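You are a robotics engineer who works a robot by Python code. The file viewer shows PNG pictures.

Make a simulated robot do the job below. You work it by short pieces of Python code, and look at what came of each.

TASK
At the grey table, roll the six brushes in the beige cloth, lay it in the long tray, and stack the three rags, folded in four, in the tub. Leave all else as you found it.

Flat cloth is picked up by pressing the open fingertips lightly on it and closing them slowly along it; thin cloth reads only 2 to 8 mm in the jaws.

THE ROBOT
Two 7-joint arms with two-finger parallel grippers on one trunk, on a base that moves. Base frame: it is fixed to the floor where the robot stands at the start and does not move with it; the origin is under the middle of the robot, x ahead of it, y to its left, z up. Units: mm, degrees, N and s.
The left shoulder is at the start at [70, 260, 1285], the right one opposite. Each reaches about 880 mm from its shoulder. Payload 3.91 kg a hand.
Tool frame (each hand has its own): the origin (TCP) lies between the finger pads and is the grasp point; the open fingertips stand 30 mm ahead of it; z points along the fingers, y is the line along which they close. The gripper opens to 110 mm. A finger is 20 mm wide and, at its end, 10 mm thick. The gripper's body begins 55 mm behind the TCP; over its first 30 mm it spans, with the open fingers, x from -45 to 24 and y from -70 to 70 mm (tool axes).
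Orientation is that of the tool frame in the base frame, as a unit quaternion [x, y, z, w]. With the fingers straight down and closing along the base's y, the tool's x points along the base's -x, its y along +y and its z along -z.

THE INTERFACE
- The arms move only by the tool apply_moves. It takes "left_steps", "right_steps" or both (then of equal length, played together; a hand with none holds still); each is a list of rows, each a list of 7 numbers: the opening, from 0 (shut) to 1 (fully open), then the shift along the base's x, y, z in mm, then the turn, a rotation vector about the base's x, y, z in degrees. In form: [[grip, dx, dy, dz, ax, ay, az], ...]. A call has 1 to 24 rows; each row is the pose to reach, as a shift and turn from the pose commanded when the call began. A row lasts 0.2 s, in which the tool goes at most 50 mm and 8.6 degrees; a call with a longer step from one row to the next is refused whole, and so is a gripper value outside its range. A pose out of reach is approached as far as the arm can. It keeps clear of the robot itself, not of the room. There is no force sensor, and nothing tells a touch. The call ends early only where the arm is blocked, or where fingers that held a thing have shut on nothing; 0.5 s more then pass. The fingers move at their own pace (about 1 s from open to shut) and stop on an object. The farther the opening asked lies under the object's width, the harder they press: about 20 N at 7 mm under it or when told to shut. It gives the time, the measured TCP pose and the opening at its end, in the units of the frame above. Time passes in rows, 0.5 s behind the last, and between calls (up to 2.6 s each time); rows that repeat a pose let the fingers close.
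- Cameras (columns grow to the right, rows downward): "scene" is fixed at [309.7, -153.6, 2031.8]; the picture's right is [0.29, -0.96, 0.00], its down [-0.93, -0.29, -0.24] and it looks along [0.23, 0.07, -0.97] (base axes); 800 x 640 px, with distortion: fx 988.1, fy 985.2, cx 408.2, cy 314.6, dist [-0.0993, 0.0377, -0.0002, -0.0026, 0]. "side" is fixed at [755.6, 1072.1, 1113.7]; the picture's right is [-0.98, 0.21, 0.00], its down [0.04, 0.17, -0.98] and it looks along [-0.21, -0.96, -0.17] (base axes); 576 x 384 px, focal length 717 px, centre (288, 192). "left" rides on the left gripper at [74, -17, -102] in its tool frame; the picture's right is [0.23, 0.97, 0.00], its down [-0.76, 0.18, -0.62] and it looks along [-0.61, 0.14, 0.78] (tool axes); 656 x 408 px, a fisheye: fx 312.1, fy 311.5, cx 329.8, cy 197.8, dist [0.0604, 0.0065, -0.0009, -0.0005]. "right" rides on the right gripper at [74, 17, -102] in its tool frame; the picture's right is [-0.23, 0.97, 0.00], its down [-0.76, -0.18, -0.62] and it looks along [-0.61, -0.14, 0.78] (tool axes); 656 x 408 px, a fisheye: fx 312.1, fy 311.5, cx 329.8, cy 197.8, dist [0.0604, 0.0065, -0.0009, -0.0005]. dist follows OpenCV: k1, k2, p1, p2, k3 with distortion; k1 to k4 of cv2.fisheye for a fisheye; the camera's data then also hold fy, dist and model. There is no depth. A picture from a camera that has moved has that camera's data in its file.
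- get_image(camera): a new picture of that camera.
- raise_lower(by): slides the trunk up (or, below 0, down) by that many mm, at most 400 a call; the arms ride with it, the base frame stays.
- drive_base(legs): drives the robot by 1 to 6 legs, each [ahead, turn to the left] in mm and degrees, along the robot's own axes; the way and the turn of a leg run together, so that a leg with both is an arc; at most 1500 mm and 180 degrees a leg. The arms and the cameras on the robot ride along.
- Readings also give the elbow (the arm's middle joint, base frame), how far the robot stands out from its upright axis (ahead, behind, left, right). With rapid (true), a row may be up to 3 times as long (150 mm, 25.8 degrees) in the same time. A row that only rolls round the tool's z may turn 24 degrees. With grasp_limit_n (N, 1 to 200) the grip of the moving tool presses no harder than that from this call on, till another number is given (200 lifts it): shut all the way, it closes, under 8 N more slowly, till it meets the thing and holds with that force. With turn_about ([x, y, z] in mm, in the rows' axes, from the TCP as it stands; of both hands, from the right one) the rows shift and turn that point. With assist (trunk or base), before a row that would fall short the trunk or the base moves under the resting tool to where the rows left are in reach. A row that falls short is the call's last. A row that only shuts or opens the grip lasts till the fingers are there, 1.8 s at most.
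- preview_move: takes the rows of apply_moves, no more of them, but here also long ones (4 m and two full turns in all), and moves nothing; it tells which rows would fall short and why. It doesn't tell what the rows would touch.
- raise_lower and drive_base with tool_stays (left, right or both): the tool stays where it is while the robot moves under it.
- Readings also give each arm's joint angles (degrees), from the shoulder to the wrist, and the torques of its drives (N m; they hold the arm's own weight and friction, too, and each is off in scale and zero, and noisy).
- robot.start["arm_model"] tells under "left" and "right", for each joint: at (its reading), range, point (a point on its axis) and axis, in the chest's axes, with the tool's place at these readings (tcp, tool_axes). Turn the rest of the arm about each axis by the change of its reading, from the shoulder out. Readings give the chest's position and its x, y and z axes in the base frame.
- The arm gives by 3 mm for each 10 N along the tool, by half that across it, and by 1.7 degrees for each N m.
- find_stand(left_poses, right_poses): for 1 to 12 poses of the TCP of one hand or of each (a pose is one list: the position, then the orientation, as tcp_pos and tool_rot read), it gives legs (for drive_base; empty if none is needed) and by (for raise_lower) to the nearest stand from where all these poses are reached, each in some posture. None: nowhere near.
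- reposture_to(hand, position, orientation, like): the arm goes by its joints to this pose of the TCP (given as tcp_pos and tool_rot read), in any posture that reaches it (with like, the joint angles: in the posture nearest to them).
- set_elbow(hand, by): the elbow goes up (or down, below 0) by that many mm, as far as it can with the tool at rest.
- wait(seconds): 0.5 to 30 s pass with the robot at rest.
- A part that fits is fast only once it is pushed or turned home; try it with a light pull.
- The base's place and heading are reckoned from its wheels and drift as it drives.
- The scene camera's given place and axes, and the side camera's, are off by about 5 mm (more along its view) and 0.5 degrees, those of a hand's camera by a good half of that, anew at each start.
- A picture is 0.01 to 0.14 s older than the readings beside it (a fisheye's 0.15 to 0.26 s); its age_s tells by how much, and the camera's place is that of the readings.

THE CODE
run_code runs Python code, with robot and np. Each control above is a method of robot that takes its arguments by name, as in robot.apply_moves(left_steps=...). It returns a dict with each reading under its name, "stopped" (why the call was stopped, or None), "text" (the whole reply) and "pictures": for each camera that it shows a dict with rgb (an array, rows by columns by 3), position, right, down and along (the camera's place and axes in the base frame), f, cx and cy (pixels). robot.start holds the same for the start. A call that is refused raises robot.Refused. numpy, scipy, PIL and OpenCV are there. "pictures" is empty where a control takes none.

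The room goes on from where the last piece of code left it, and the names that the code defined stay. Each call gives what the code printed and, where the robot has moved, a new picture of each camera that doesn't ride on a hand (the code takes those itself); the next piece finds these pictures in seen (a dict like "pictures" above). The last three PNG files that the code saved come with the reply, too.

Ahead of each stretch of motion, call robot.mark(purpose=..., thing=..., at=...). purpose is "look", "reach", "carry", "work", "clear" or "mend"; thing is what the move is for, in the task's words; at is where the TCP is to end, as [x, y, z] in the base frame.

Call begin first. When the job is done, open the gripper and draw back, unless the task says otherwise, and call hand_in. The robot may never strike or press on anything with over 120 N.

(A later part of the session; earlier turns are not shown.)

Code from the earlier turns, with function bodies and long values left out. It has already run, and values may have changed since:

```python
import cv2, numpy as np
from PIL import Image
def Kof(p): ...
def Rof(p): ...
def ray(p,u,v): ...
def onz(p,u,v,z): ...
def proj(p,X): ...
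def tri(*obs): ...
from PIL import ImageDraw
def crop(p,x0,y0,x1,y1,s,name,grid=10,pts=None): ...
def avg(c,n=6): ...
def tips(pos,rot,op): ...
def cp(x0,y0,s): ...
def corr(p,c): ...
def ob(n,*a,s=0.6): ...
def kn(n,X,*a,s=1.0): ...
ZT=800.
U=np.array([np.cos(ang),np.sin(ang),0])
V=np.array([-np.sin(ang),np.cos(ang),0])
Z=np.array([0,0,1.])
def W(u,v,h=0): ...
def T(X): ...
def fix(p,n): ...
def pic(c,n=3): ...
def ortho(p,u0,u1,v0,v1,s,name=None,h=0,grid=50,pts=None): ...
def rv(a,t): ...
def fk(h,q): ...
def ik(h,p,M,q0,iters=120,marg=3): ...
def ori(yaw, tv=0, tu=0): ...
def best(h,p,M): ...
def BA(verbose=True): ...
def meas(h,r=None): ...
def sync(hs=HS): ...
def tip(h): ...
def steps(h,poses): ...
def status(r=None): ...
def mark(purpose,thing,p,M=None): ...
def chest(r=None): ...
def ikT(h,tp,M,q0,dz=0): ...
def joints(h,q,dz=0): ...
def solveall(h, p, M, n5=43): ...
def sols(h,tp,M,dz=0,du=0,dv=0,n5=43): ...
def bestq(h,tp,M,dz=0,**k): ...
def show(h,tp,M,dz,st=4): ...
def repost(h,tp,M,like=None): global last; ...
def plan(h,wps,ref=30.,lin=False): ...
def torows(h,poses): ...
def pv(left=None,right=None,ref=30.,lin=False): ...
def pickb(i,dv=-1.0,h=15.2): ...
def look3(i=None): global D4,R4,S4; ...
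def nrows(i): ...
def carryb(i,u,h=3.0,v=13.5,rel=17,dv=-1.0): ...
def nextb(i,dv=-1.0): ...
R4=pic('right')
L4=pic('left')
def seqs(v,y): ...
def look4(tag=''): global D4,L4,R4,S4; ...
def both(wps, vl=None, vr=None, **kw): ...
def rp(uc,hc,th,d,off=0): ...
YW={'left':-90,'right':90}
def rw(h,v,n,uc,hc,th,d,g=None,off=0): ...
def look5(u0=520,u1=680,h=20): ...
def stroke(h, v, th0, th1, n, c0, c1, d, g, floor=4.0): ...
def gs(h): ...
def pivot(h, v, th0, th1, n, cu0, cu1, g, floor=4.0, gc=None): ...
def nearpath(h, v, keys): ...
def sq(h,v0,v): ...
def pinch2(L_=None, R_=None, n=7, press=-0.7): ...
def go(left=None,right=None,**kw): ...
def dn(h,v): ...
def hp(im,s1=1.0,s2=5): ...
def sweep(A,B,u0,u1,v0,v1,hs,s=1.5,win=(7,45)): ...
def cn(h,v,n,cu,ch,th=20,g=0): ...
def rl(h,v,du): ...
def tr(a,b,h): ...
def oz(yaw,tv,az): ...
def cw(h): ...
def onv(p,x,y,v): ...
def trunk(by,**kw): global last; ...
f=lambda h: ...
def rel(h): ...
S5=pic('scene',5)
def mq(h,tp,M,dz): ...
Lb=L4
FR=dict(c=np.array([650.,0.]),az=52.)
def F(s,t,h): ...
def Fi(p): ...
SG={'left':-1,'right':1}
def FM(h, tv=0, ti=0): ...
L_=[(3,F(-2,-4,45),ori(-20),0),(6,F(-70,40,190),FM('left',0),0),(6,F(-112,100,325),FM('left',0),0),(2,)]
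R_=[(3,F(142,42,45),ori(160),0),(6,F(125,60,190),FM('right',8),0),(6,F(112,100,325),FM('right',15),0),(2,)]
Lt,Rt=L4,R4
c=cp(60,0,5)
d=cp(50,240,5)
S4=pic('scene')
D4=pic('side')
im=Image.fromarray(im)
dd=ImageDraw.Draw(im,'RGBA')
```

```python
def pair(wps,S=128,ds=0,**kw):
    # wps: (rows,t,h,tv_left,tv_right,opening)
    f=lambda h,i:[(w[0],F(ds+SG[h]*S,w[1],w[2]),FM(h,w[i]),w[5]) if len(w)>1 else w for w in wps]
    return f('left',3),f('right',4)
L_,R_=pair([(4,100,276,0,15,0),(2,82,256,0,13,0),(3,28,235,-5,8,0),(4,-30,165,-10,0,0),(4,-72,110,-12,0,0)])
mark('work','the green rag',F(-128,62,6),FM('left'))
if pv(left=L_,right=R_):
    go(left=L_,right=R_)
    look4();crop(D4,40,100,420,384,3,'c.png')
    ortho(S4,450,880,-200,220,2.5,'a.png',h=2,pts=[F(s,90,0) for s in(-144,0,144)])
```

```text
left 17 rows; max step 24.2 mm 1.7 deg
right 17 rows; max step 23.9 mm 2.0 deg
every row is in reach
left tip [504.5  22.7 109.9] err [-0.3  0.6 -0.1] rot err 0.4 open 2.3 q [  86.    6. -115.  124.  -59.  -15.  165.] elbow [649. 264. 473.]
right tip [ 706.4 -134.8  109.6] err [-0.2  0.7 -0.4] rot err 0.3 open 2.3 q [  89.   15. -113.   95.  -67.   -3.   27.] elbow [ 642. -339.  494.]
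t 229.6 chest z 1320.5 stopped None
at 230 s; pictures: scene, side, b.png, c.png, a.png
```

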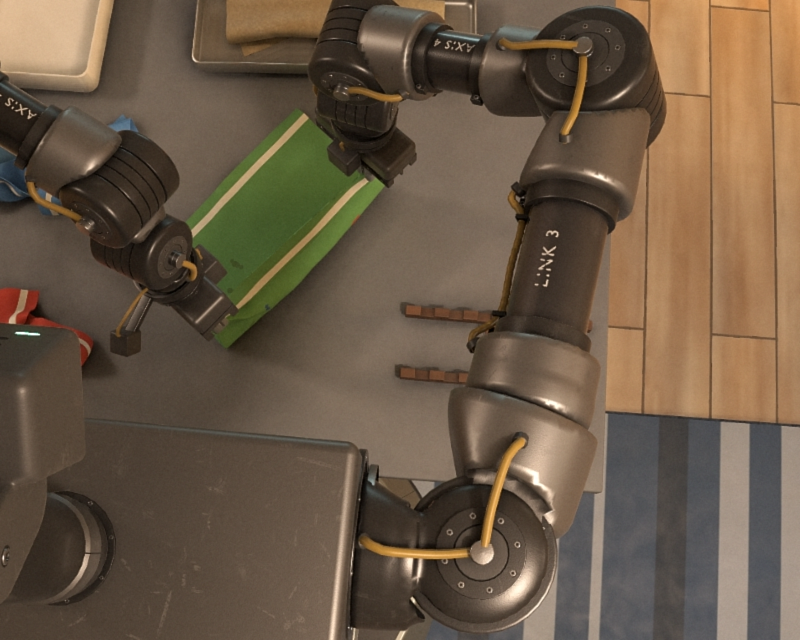

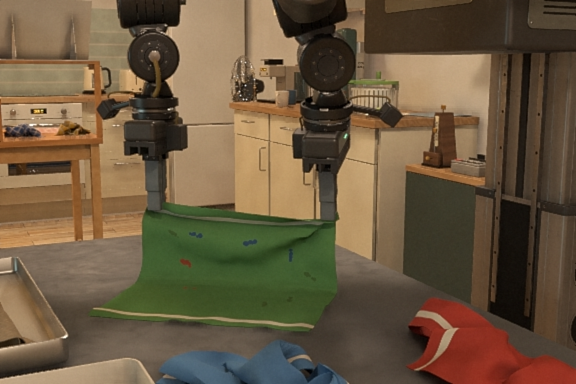

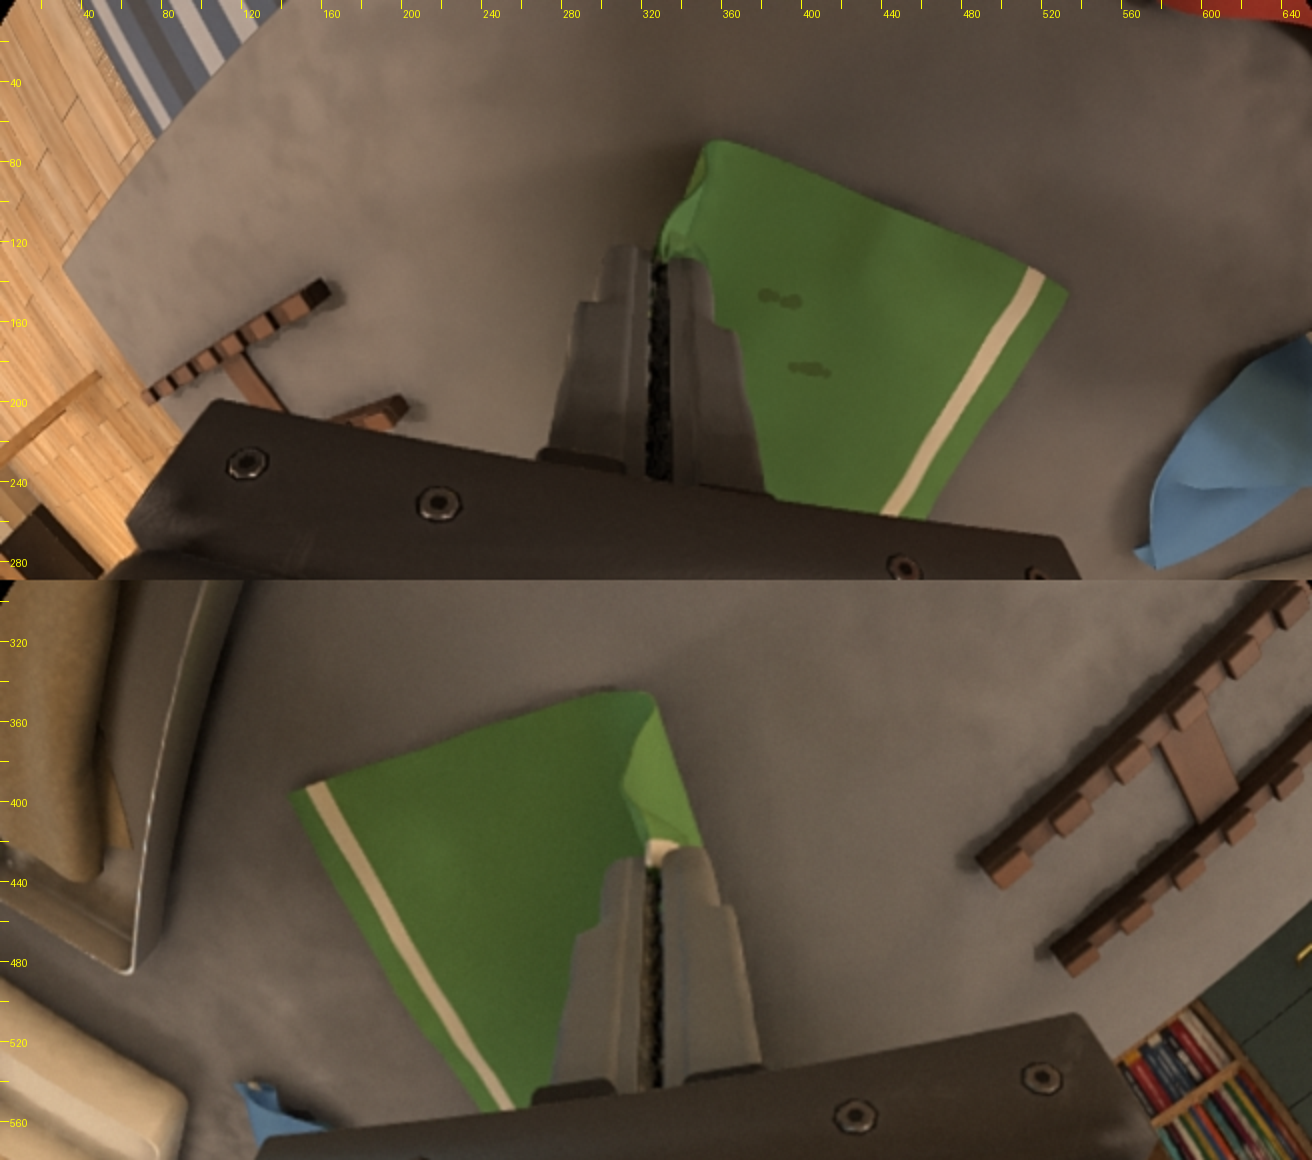

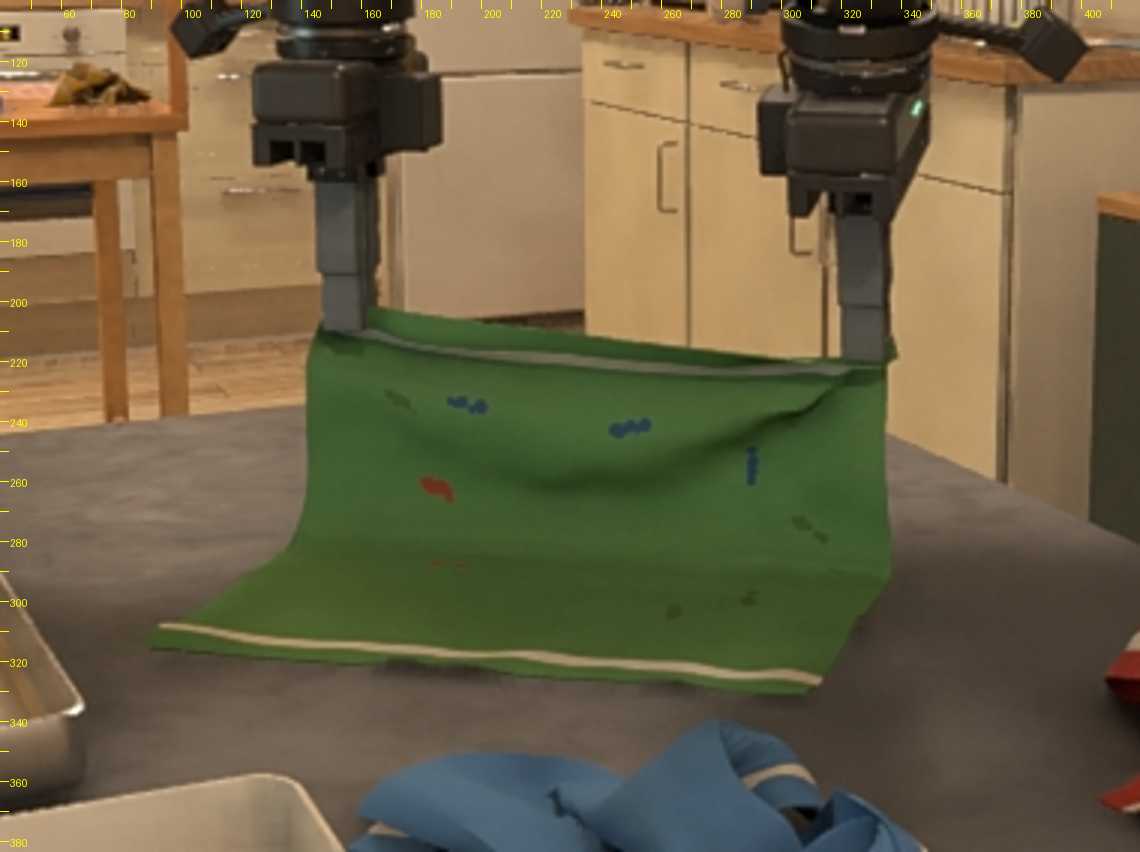

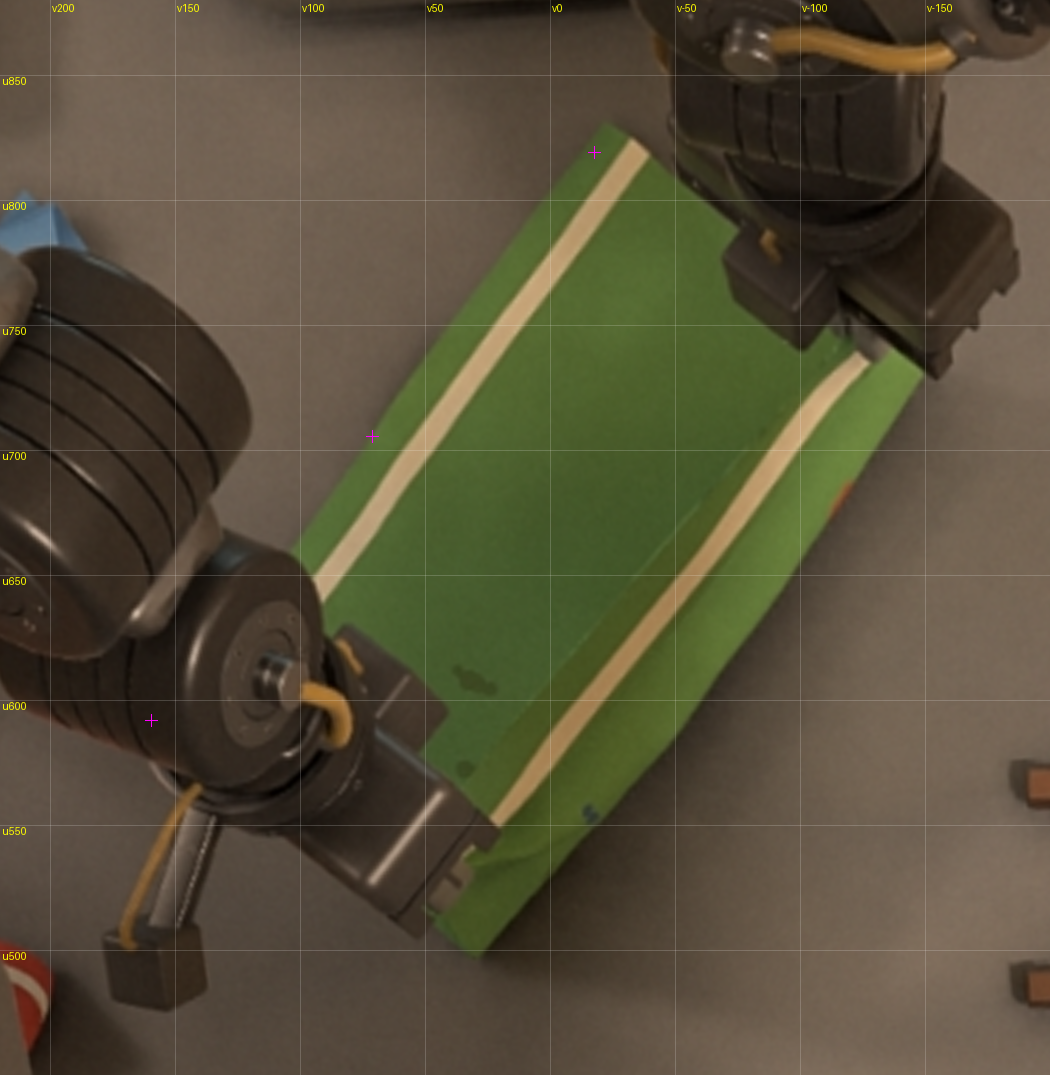

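```python
def fortho(p,s0,s1,t0,t1,k,h=2,grid=20,pts=None):
    ss=s0+(np.arange(int((s1-s0)*k))+.5)/k; ts=t1-(np.arange(int((t1-t0)*k))+.5)/k
    tt,sg=np.meshgrid(ts,ss,indexing='ij')
    a=np.radians(FR['az']);e2=np.array([np.cos(a),np.sin(a)]);e1=np.array([np.sin(a),-np.cos(a)])
    uv=FR['c']+sg[...,None]*e1+tt[...,None]*e2
    Xf=(uv[...,:1]*U+uv[...,1:]*V+Z*(ZT+h)).reshape(-1,3)
    if p.get('model')=='radial':
        c=(Xf-p['position'])@Rof(p).T; x=c[:,0]/c[:,2];y=c[:,1]/c[:,2];r2=x*x+y*y;kk=p['dist'];f=1+kk[0]*r2+kk[1]*r2*r2
        m=np.stack([p['cx']+p['f']*(x*f+2*kk[2]*x*y+kk[3]*(r2+2*x*x)),p['cy']+p['fy']*(y*f+kk[2]*(r2+2*y*y)+2*kk[3]*x*y)],1)
    else: m=proj(p,Xf)
    m=m.reshape(len(ts),len(ss),2).astype(np.float32)
    im=Image.fromarray(cv2.remap(p['rgb'],m[...,0],m[...,1],cv2.INTER_CUBIC));d=ImageDraw.Draw(im,'RGBA')
    for t in range(int(np.ceil(t0/grid))*grid,int(t1),grid): d.line([(0,(t1-t)*k),(im.width,(t1-t)*k)],fill=(255,255,255,45));d.text((2,(t1-t)*k),'t%d'%t,fill=(255,255,0))
    for s in range(int(np.ceil(s0/grid))*grid,int(s1),grid): d.line([((s-s0)*k,0),((s-s0)*k,im.height)],fill=(255,255,255,45));d.text(((s-s0)*k+2,2),'s%d'%s,fill=(255,255,0))
    for q in (pts or []):
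        X=(q[0]-s0)*k;Y=(t1-q[1])*k;d.line([(X-6,Y),(X+6,Y)],fill=(255,0,255));d.line([(X,Y-6),(X,Y+6)],fill=(255,0,255))
    return np.array(im)
def flook(t0=-90,t1=130,k=3.4,h=2,S=190):
    im=np.vstack([np.hstack([fortho(L4,-S,0,t0,t1,k,h),fortho(R4,0,S,t0,t1,k,h)]),np.hstack([fortho(S4,-S,0,t0,t1,k,h),fortho(S4,0,S,t0,t1,k,h)])]);Image.fromarray(im).save('a.png')
flook()
for p,q in((L4,(534,146.5)),(R4,(144.5,108)),(D4,(40+808/3,100+694/3)),(D4,(40+146/3,100+648/3))): print(Fi(T(onz(p,*q,ZT+1.5))).round(1))
```

```text
[-131.9   86.8    1.5]
[153.3  92.    1.5]
[-132.2   88.6    1.5]
[151.1 100.    1.5]
at 230 s; pictures: a.png
```

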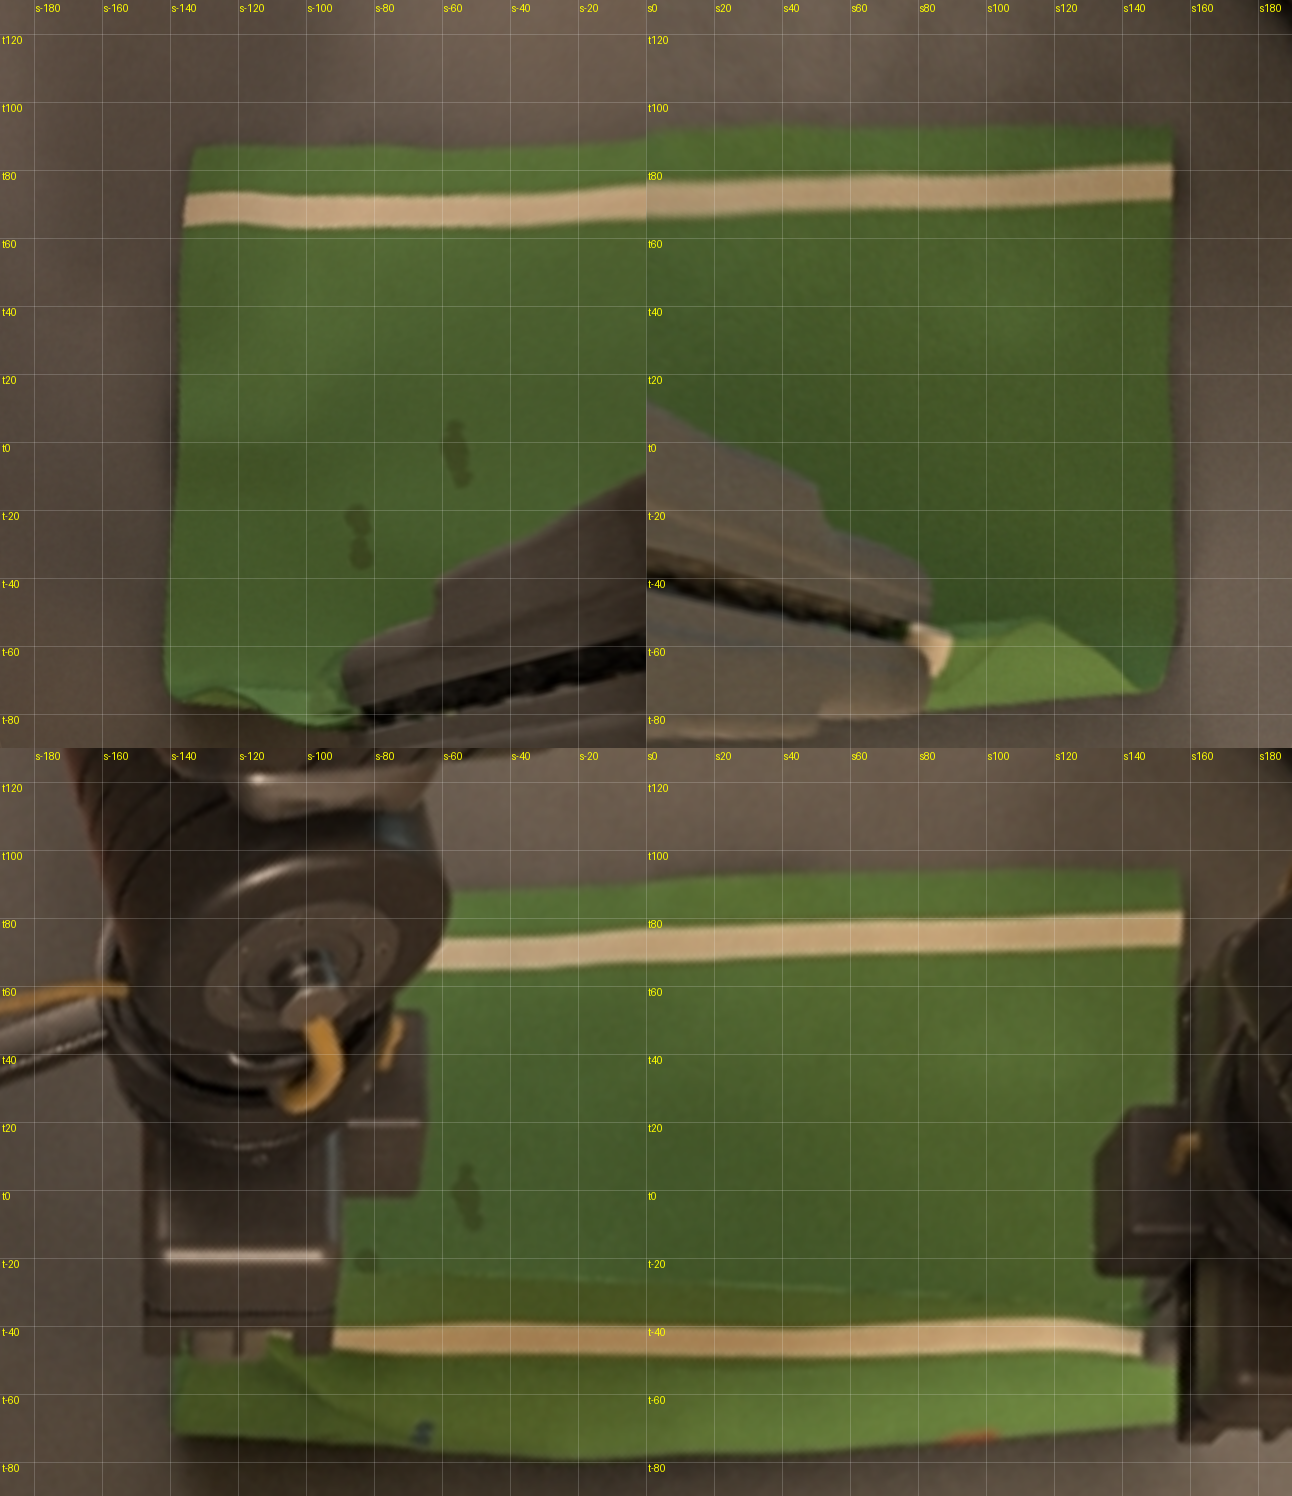

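```python
def fold1(sl,tl,sr,tr_,hh=9):
    f=lambda h,s,t,tv0:[(3,F(0.7*Fi(tip(h))[0]+0.3*s,t-88,104),FM(h,tv0*0.6),0),(3,F(s,t-42,72),FM(h,tv0*0.3),0),(2,F(s,t-13,36),FM(h,0),0),(3,F(s,t,hh),FM(h,0),0)]
    return f('left',sl,tl,-12),f('right',sr,tr_,0)
L_,R_=fold1(-120,58,139,73)
if pv(left=L_,right=R_):
    go(left=L_,right=R_)
    look4();crop(D4,40,200,420,384,3,'c.png');flook(h=4)
```

```text
left 11 rows; max step 24.0 mm 1.8 deg
right 11 rows; max step 24.6 mm 0.0 deg
every row is in reach
left tip [591.6 120.8   8.5] err [ 0.5  1.2 -0.5] rot err 0.2 open 2.3 q [  78.   14. -122.  106.  -59.  -21.  142.] elbow [633. 321. 418.]
right tip [804.  -27.6   8.9] err [-0.5  0.4 -0.1] rot err 0.2 open 2.3 q [  74.  -17. -130.   26.  -58.   22.    3.] elbow [ 606. -131.  396.]
t 232.3 chest z 1320.1 stopped None
at 232 s; pictures: scene, side, b.png, c.png, a.png
```

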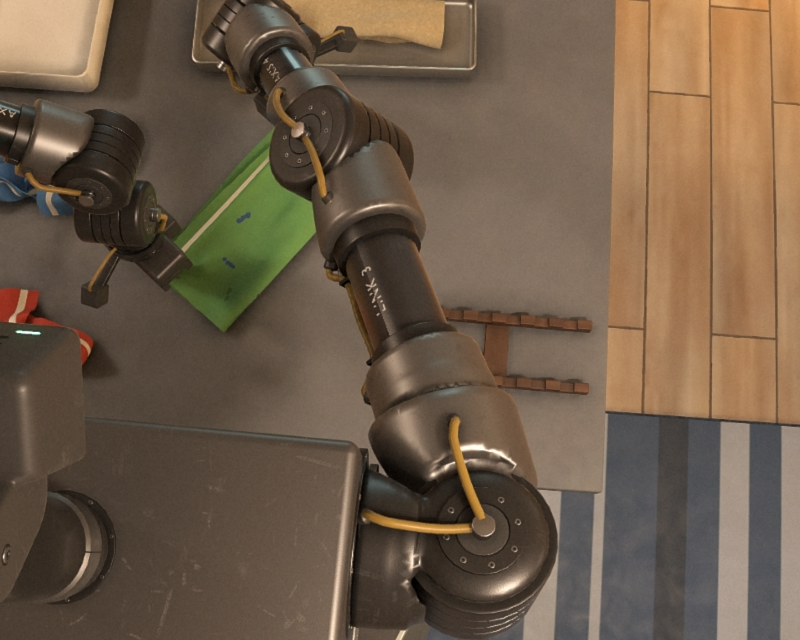

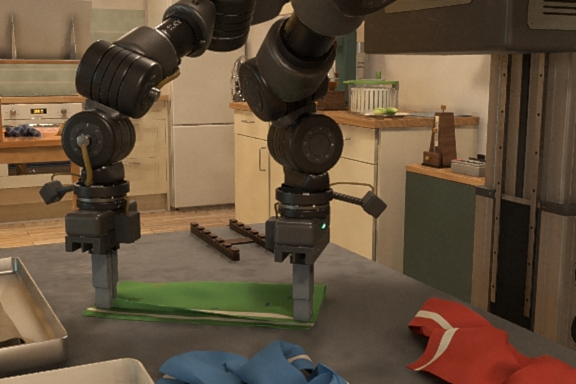

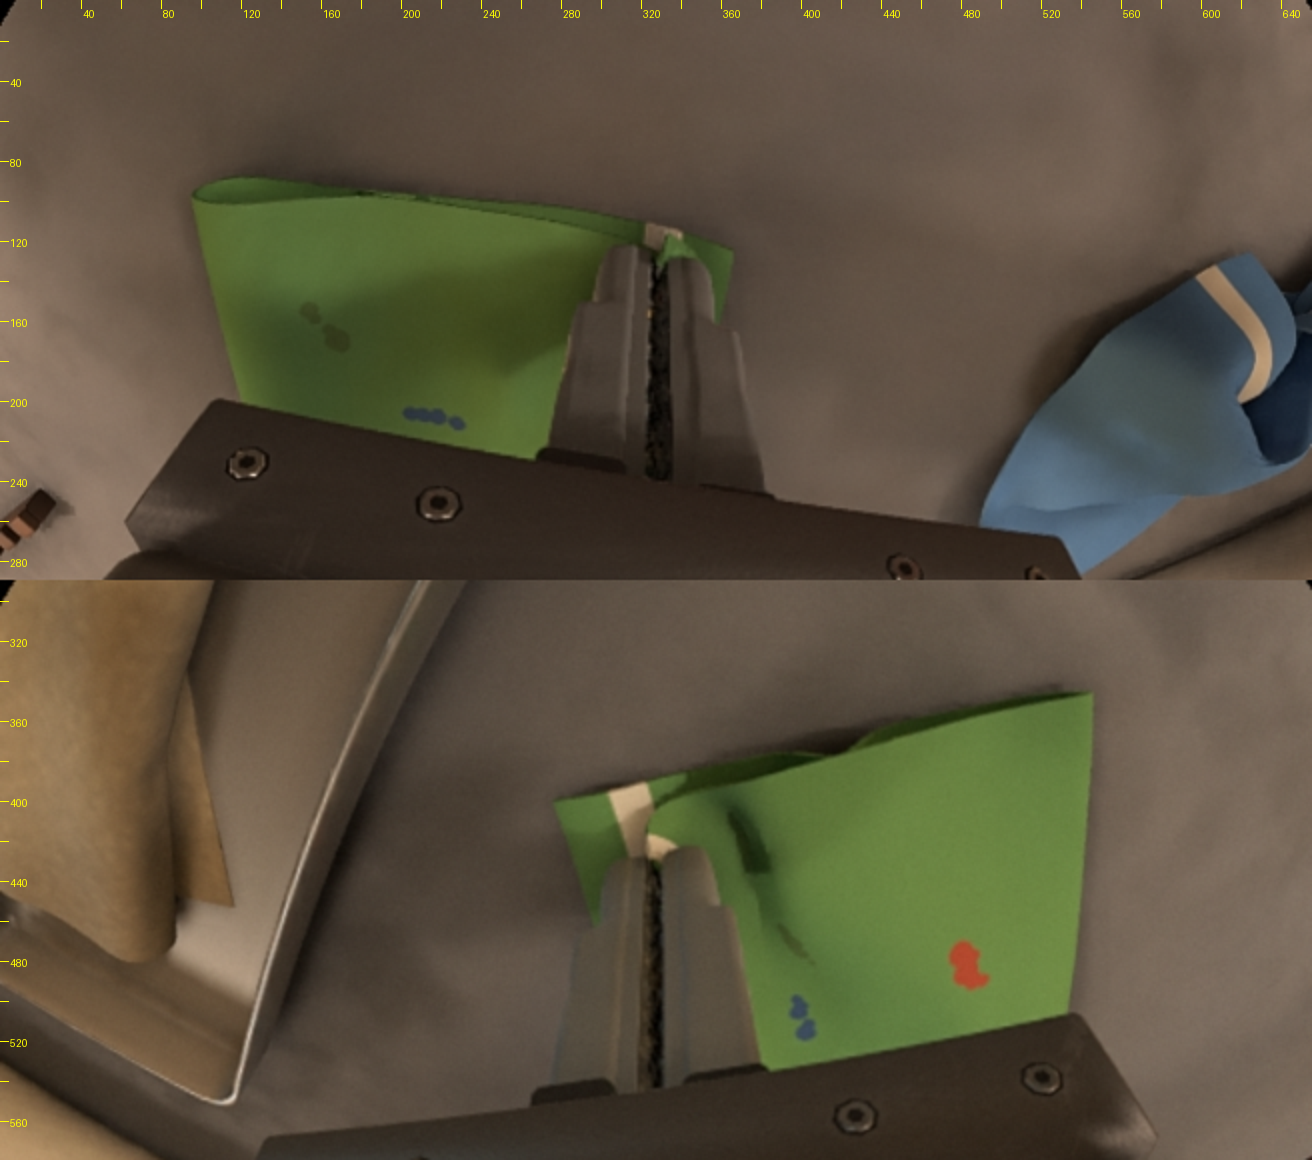

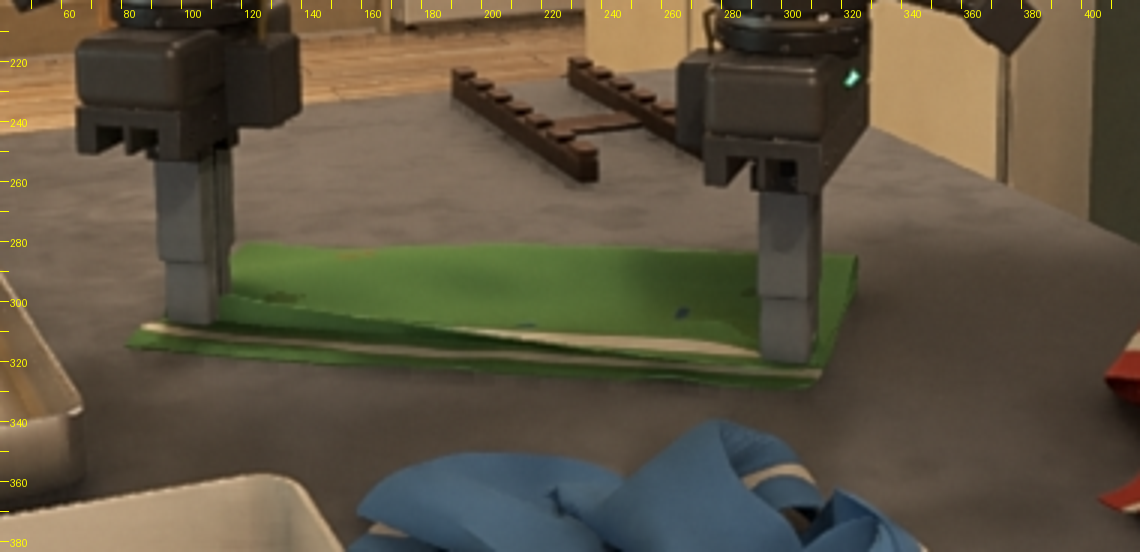

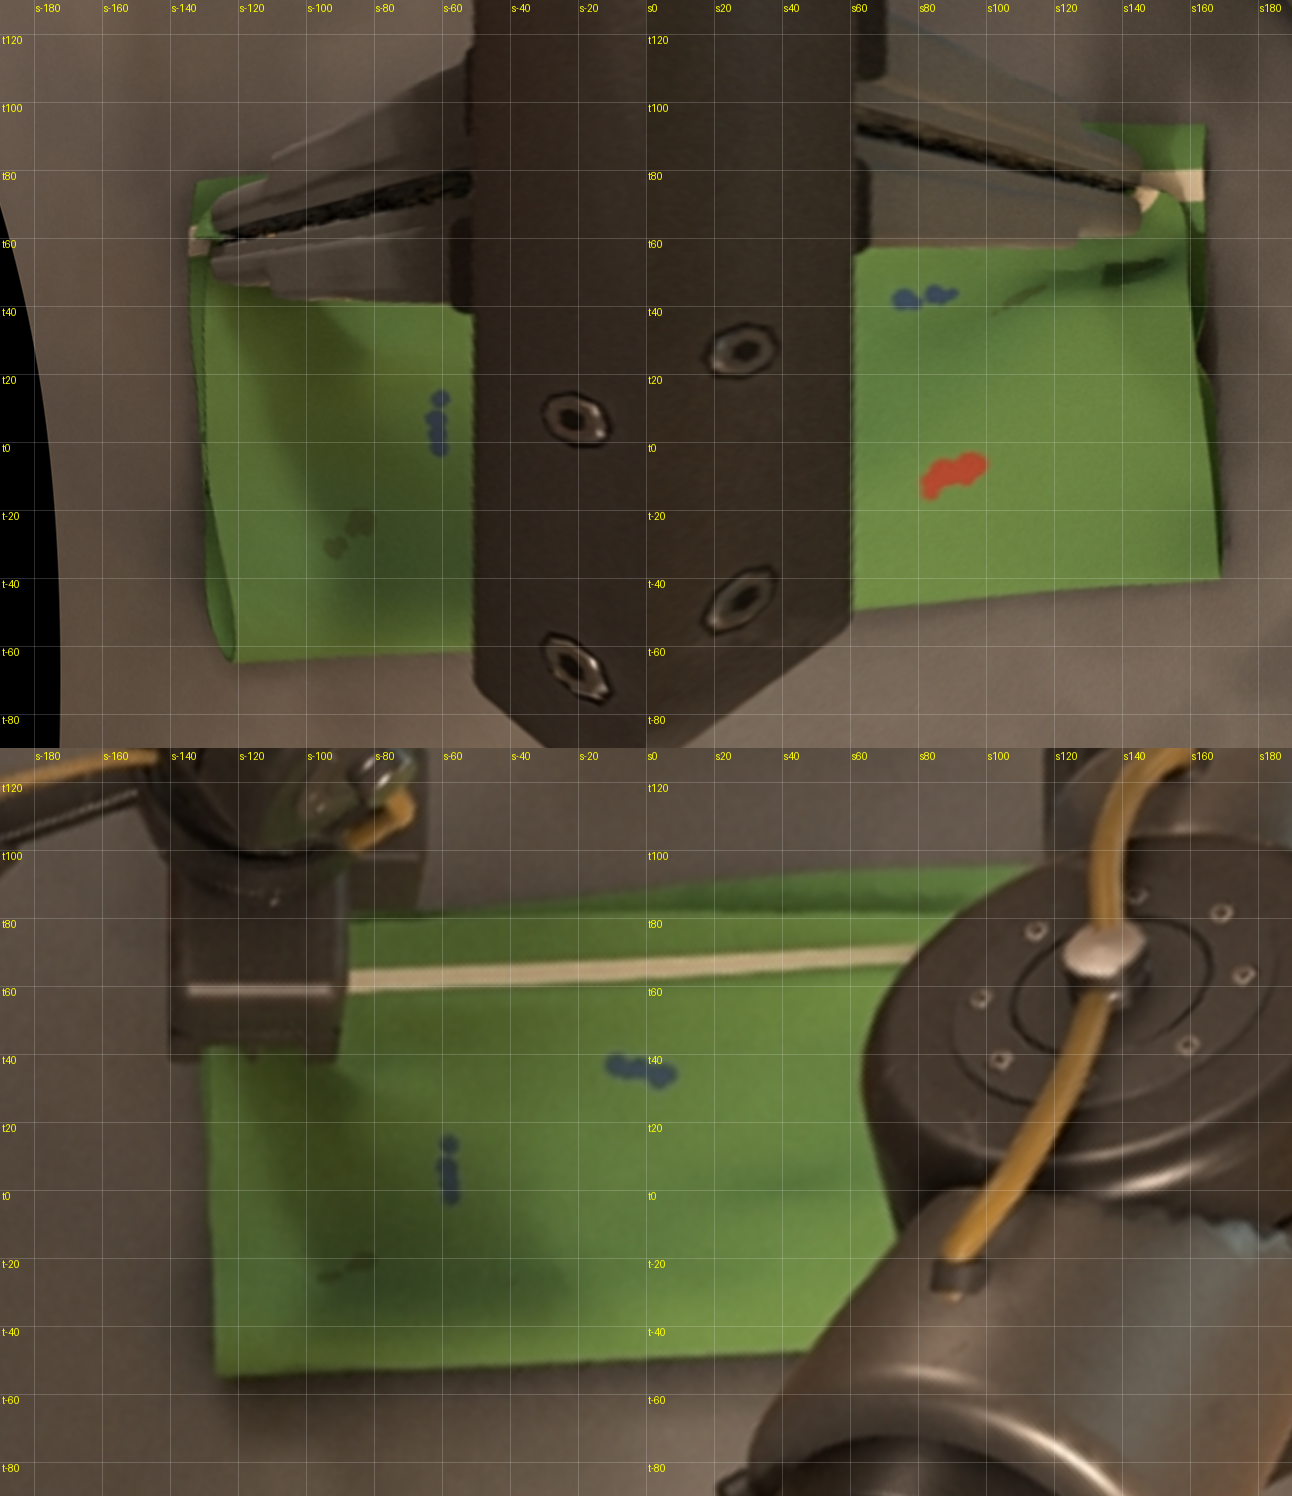

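```python
mark('clear','the green rag',F(-120,60,50),FM('left'))
f=lambda h,s,t:[(2,F(s,t,7),None,0),(2,F(s,t,8),None,24),(1,F(s,t+1,14),None,26),(3,F(s-(10 if h=='right' else 0),t+2,52),None,28)]
L_,R_=f('left',-120,53),f('right',143,74)
if pv(left=L_,right=R_):
    go(left=L_,right=R_)
    look4();crop(D4,40,200,420,384,3,'c.png');flook(h=3)
```

```text
left 8 rows; max step 16.0 mm 0.0 deg
right 8 rows; max step 16.8 mm 0.0 deg
every row is in reach
left tip [589.5 118.5  52.4] err [0.2 1.2 0.4] rot err 0.3 open 27.7 q [  82.   14. -119.  113.  -63.  -19.  148.] elbow [639. 323. 448.]
right tip [802.  -21.   51.8] err [ 0.4  1.  -0.2] rot err 0.2 open 27.7 q [  80.  -13. -121.   38.  -64.   15.    6.] elbow [ 624. -154.  433.]
t 235.3 chest z 1320.1 stopped None
at 235 s; pictures: scene, side, b.png, c.png, a.png
```

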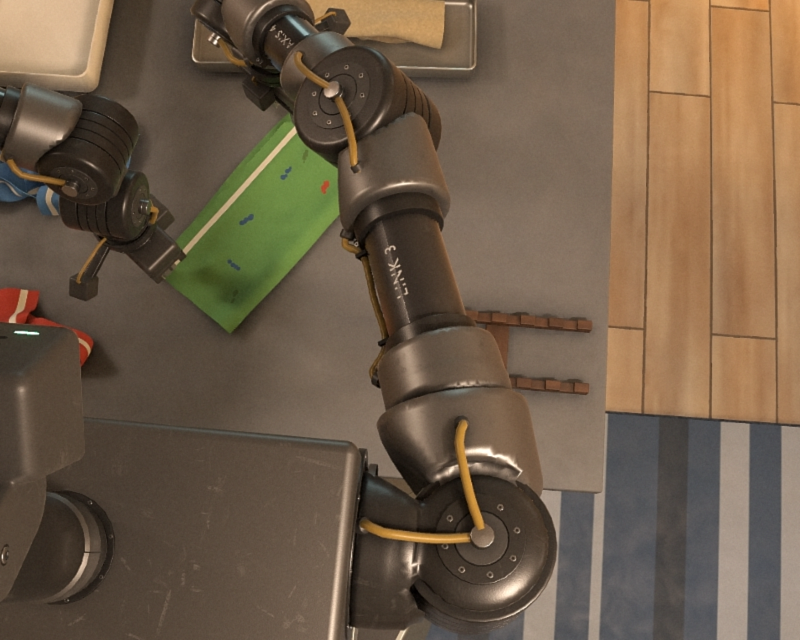

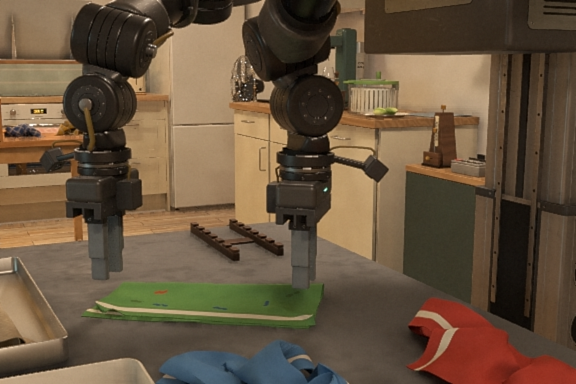

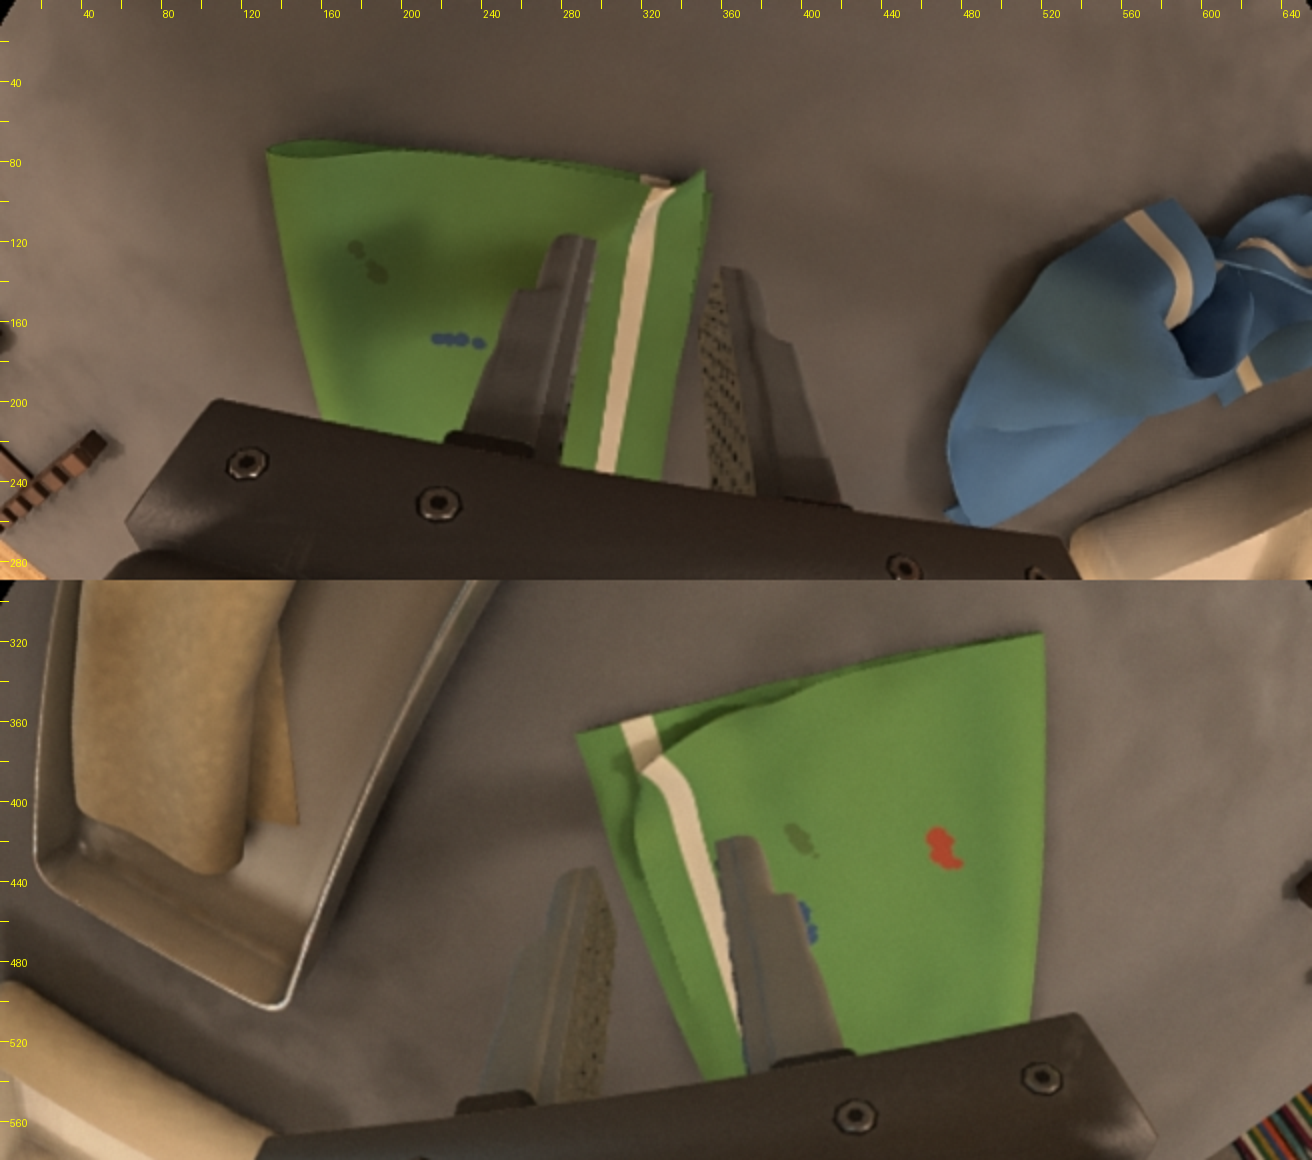

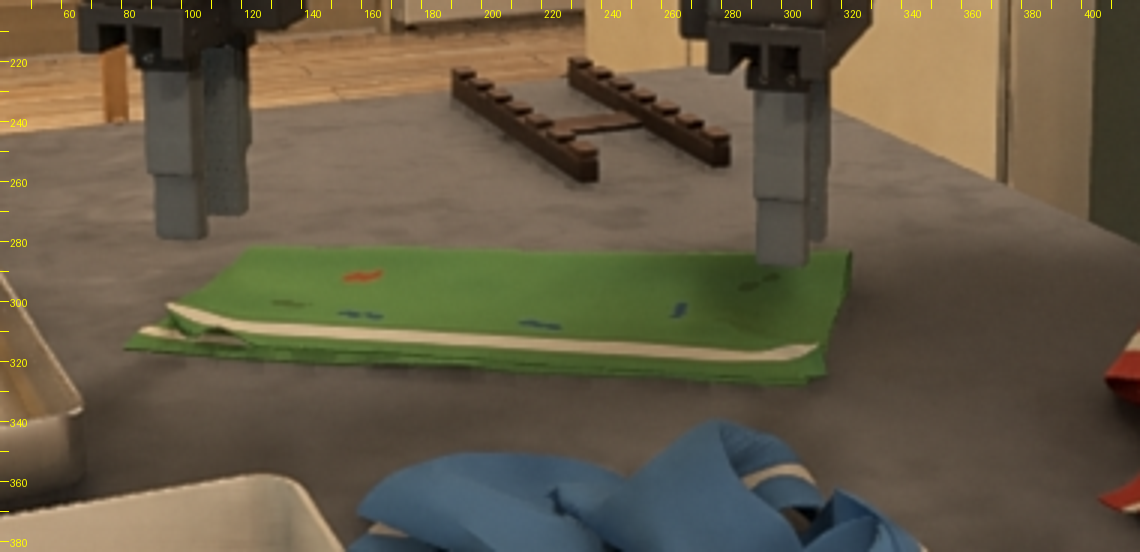

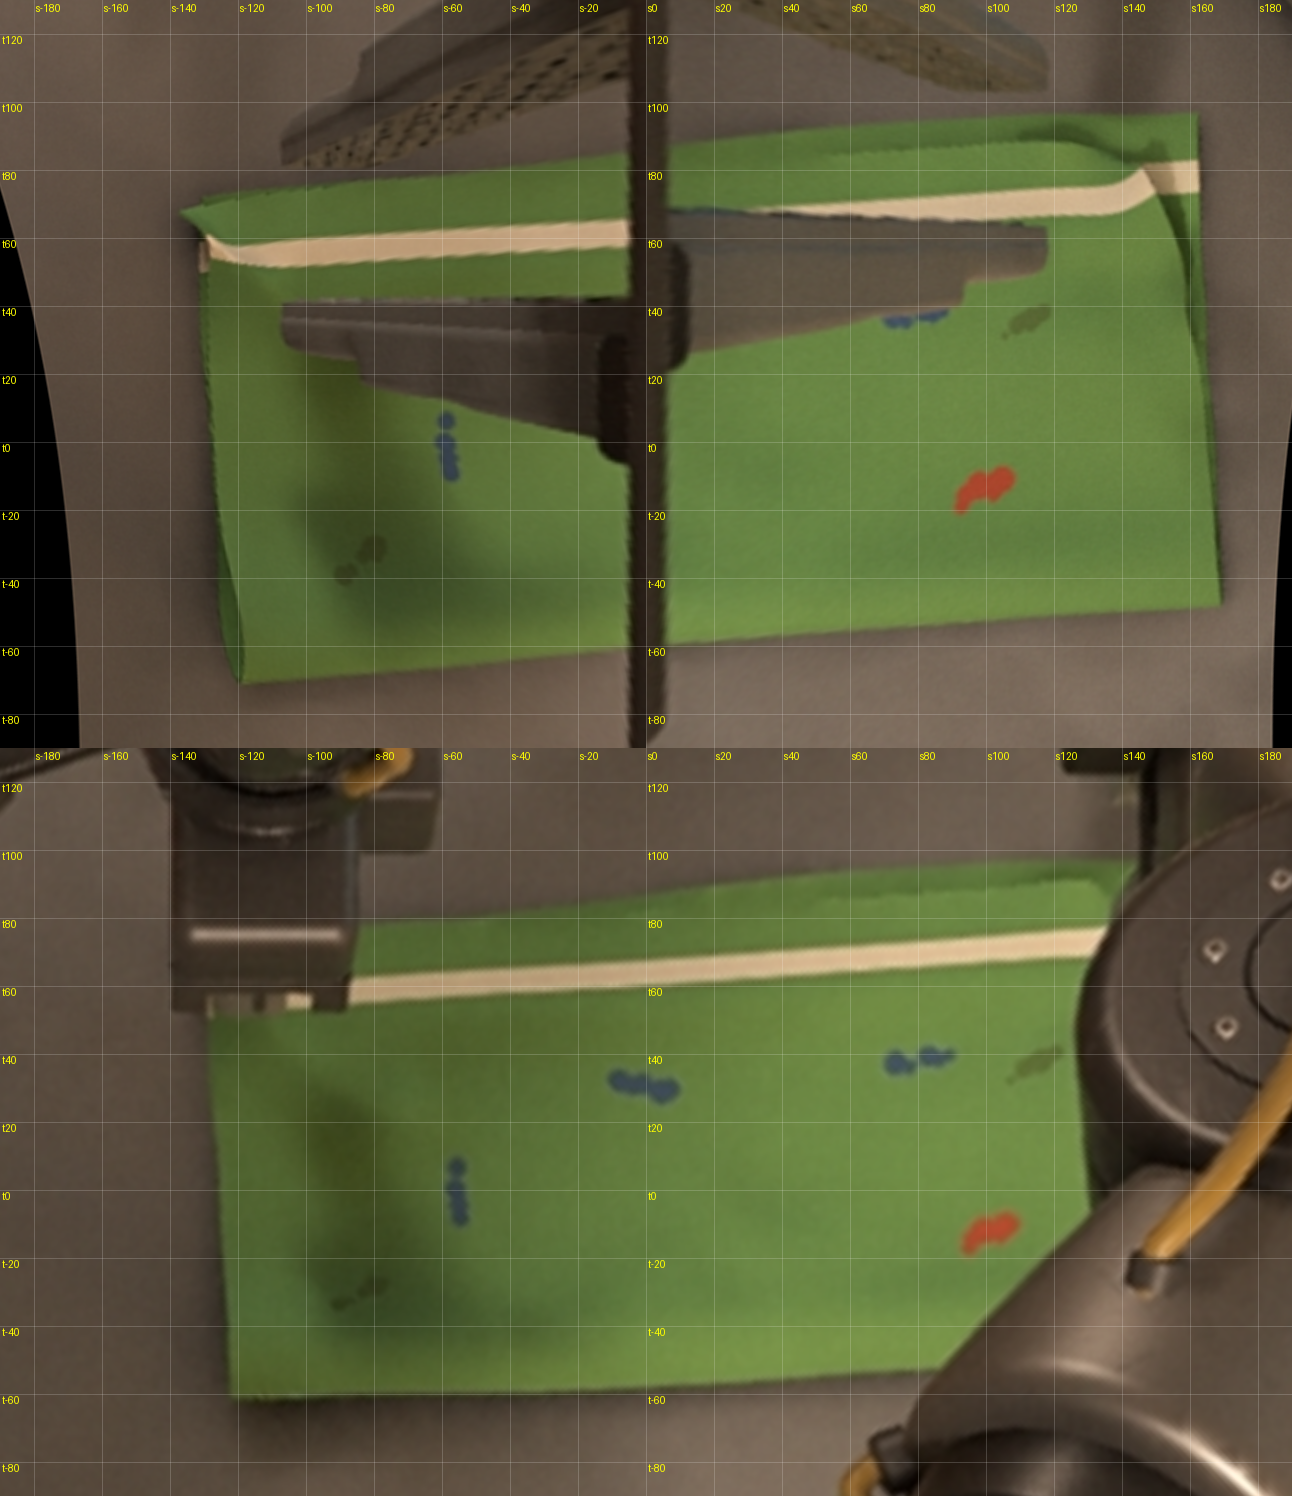

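```python
FR1=dict(FR)
old={k:F(*q,0) for k,q in dict(no=(-132,71),nf=(-124,-66),fo=(162,96),ff=(167,-50)).items()}
FR.update(c=np.array(F(18,13,0)[:2]),az=-34.)
print(FR,{k:Fi(p).round(1) for k,p in old.items()},Fi(tip('left')),Fi(tip('right')))
mark('reach','the green rag',F(-55,-126,0),FM('left'))
L_=[(11,F(-62,-126,45),FM('left'),28),(2,F(-55,-126,34),None,28)]
R_=[(5,F(50,40,75),ori(103),28),(6,F(62,-112,48),FM('right'),28),(2,F(53,-123,34),None,28)]
if pv(left=L_,right=R_):
    go(left=L_,right=R_)
    look4();flook(-190,0,4,h=3,S=140);crop(D4,100,0,420,384,3,'c.png')
```

```text
{'c': array([672.2,  -0.8]), 'az': -34.0} {'no': array([ -68.3, -145.6,    0. ]), 'nf': array([  68.9, -147.2,    0. ]), 'fo': array([-72.8, 149.4,   0. ]), 'ff': array([ 73.2, 144.2,   0. ])} [ -51.5 -134.7   52. ] [-54.8 119.1  52. ]
left 13 rows; max step 8.1 mm 7.8 deg
right 13 rows; max step 32.1 mm 7.8 deg
every row is in reach
left tip [598.7 116.8  35.3] err [0.2 1.6 1.3] rot err 0.3 open 27.7 q [  84.   12. -126.  109.  -56.  -17.   60.] elbow [643. 308. 456.]
right tip [541.2  24.6  33.9] err [ 0.6  0.6 -0.1] rot err 0.2 open 27.7 q [  76.  -10. -116.   98.  -68.  -17.  142.] elbow [ 625. -174.  414.]
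t 238.3 chest z 1320.8 stopped None
at 238 s; pictures: scene, side, b.png, a.png, c.png
```

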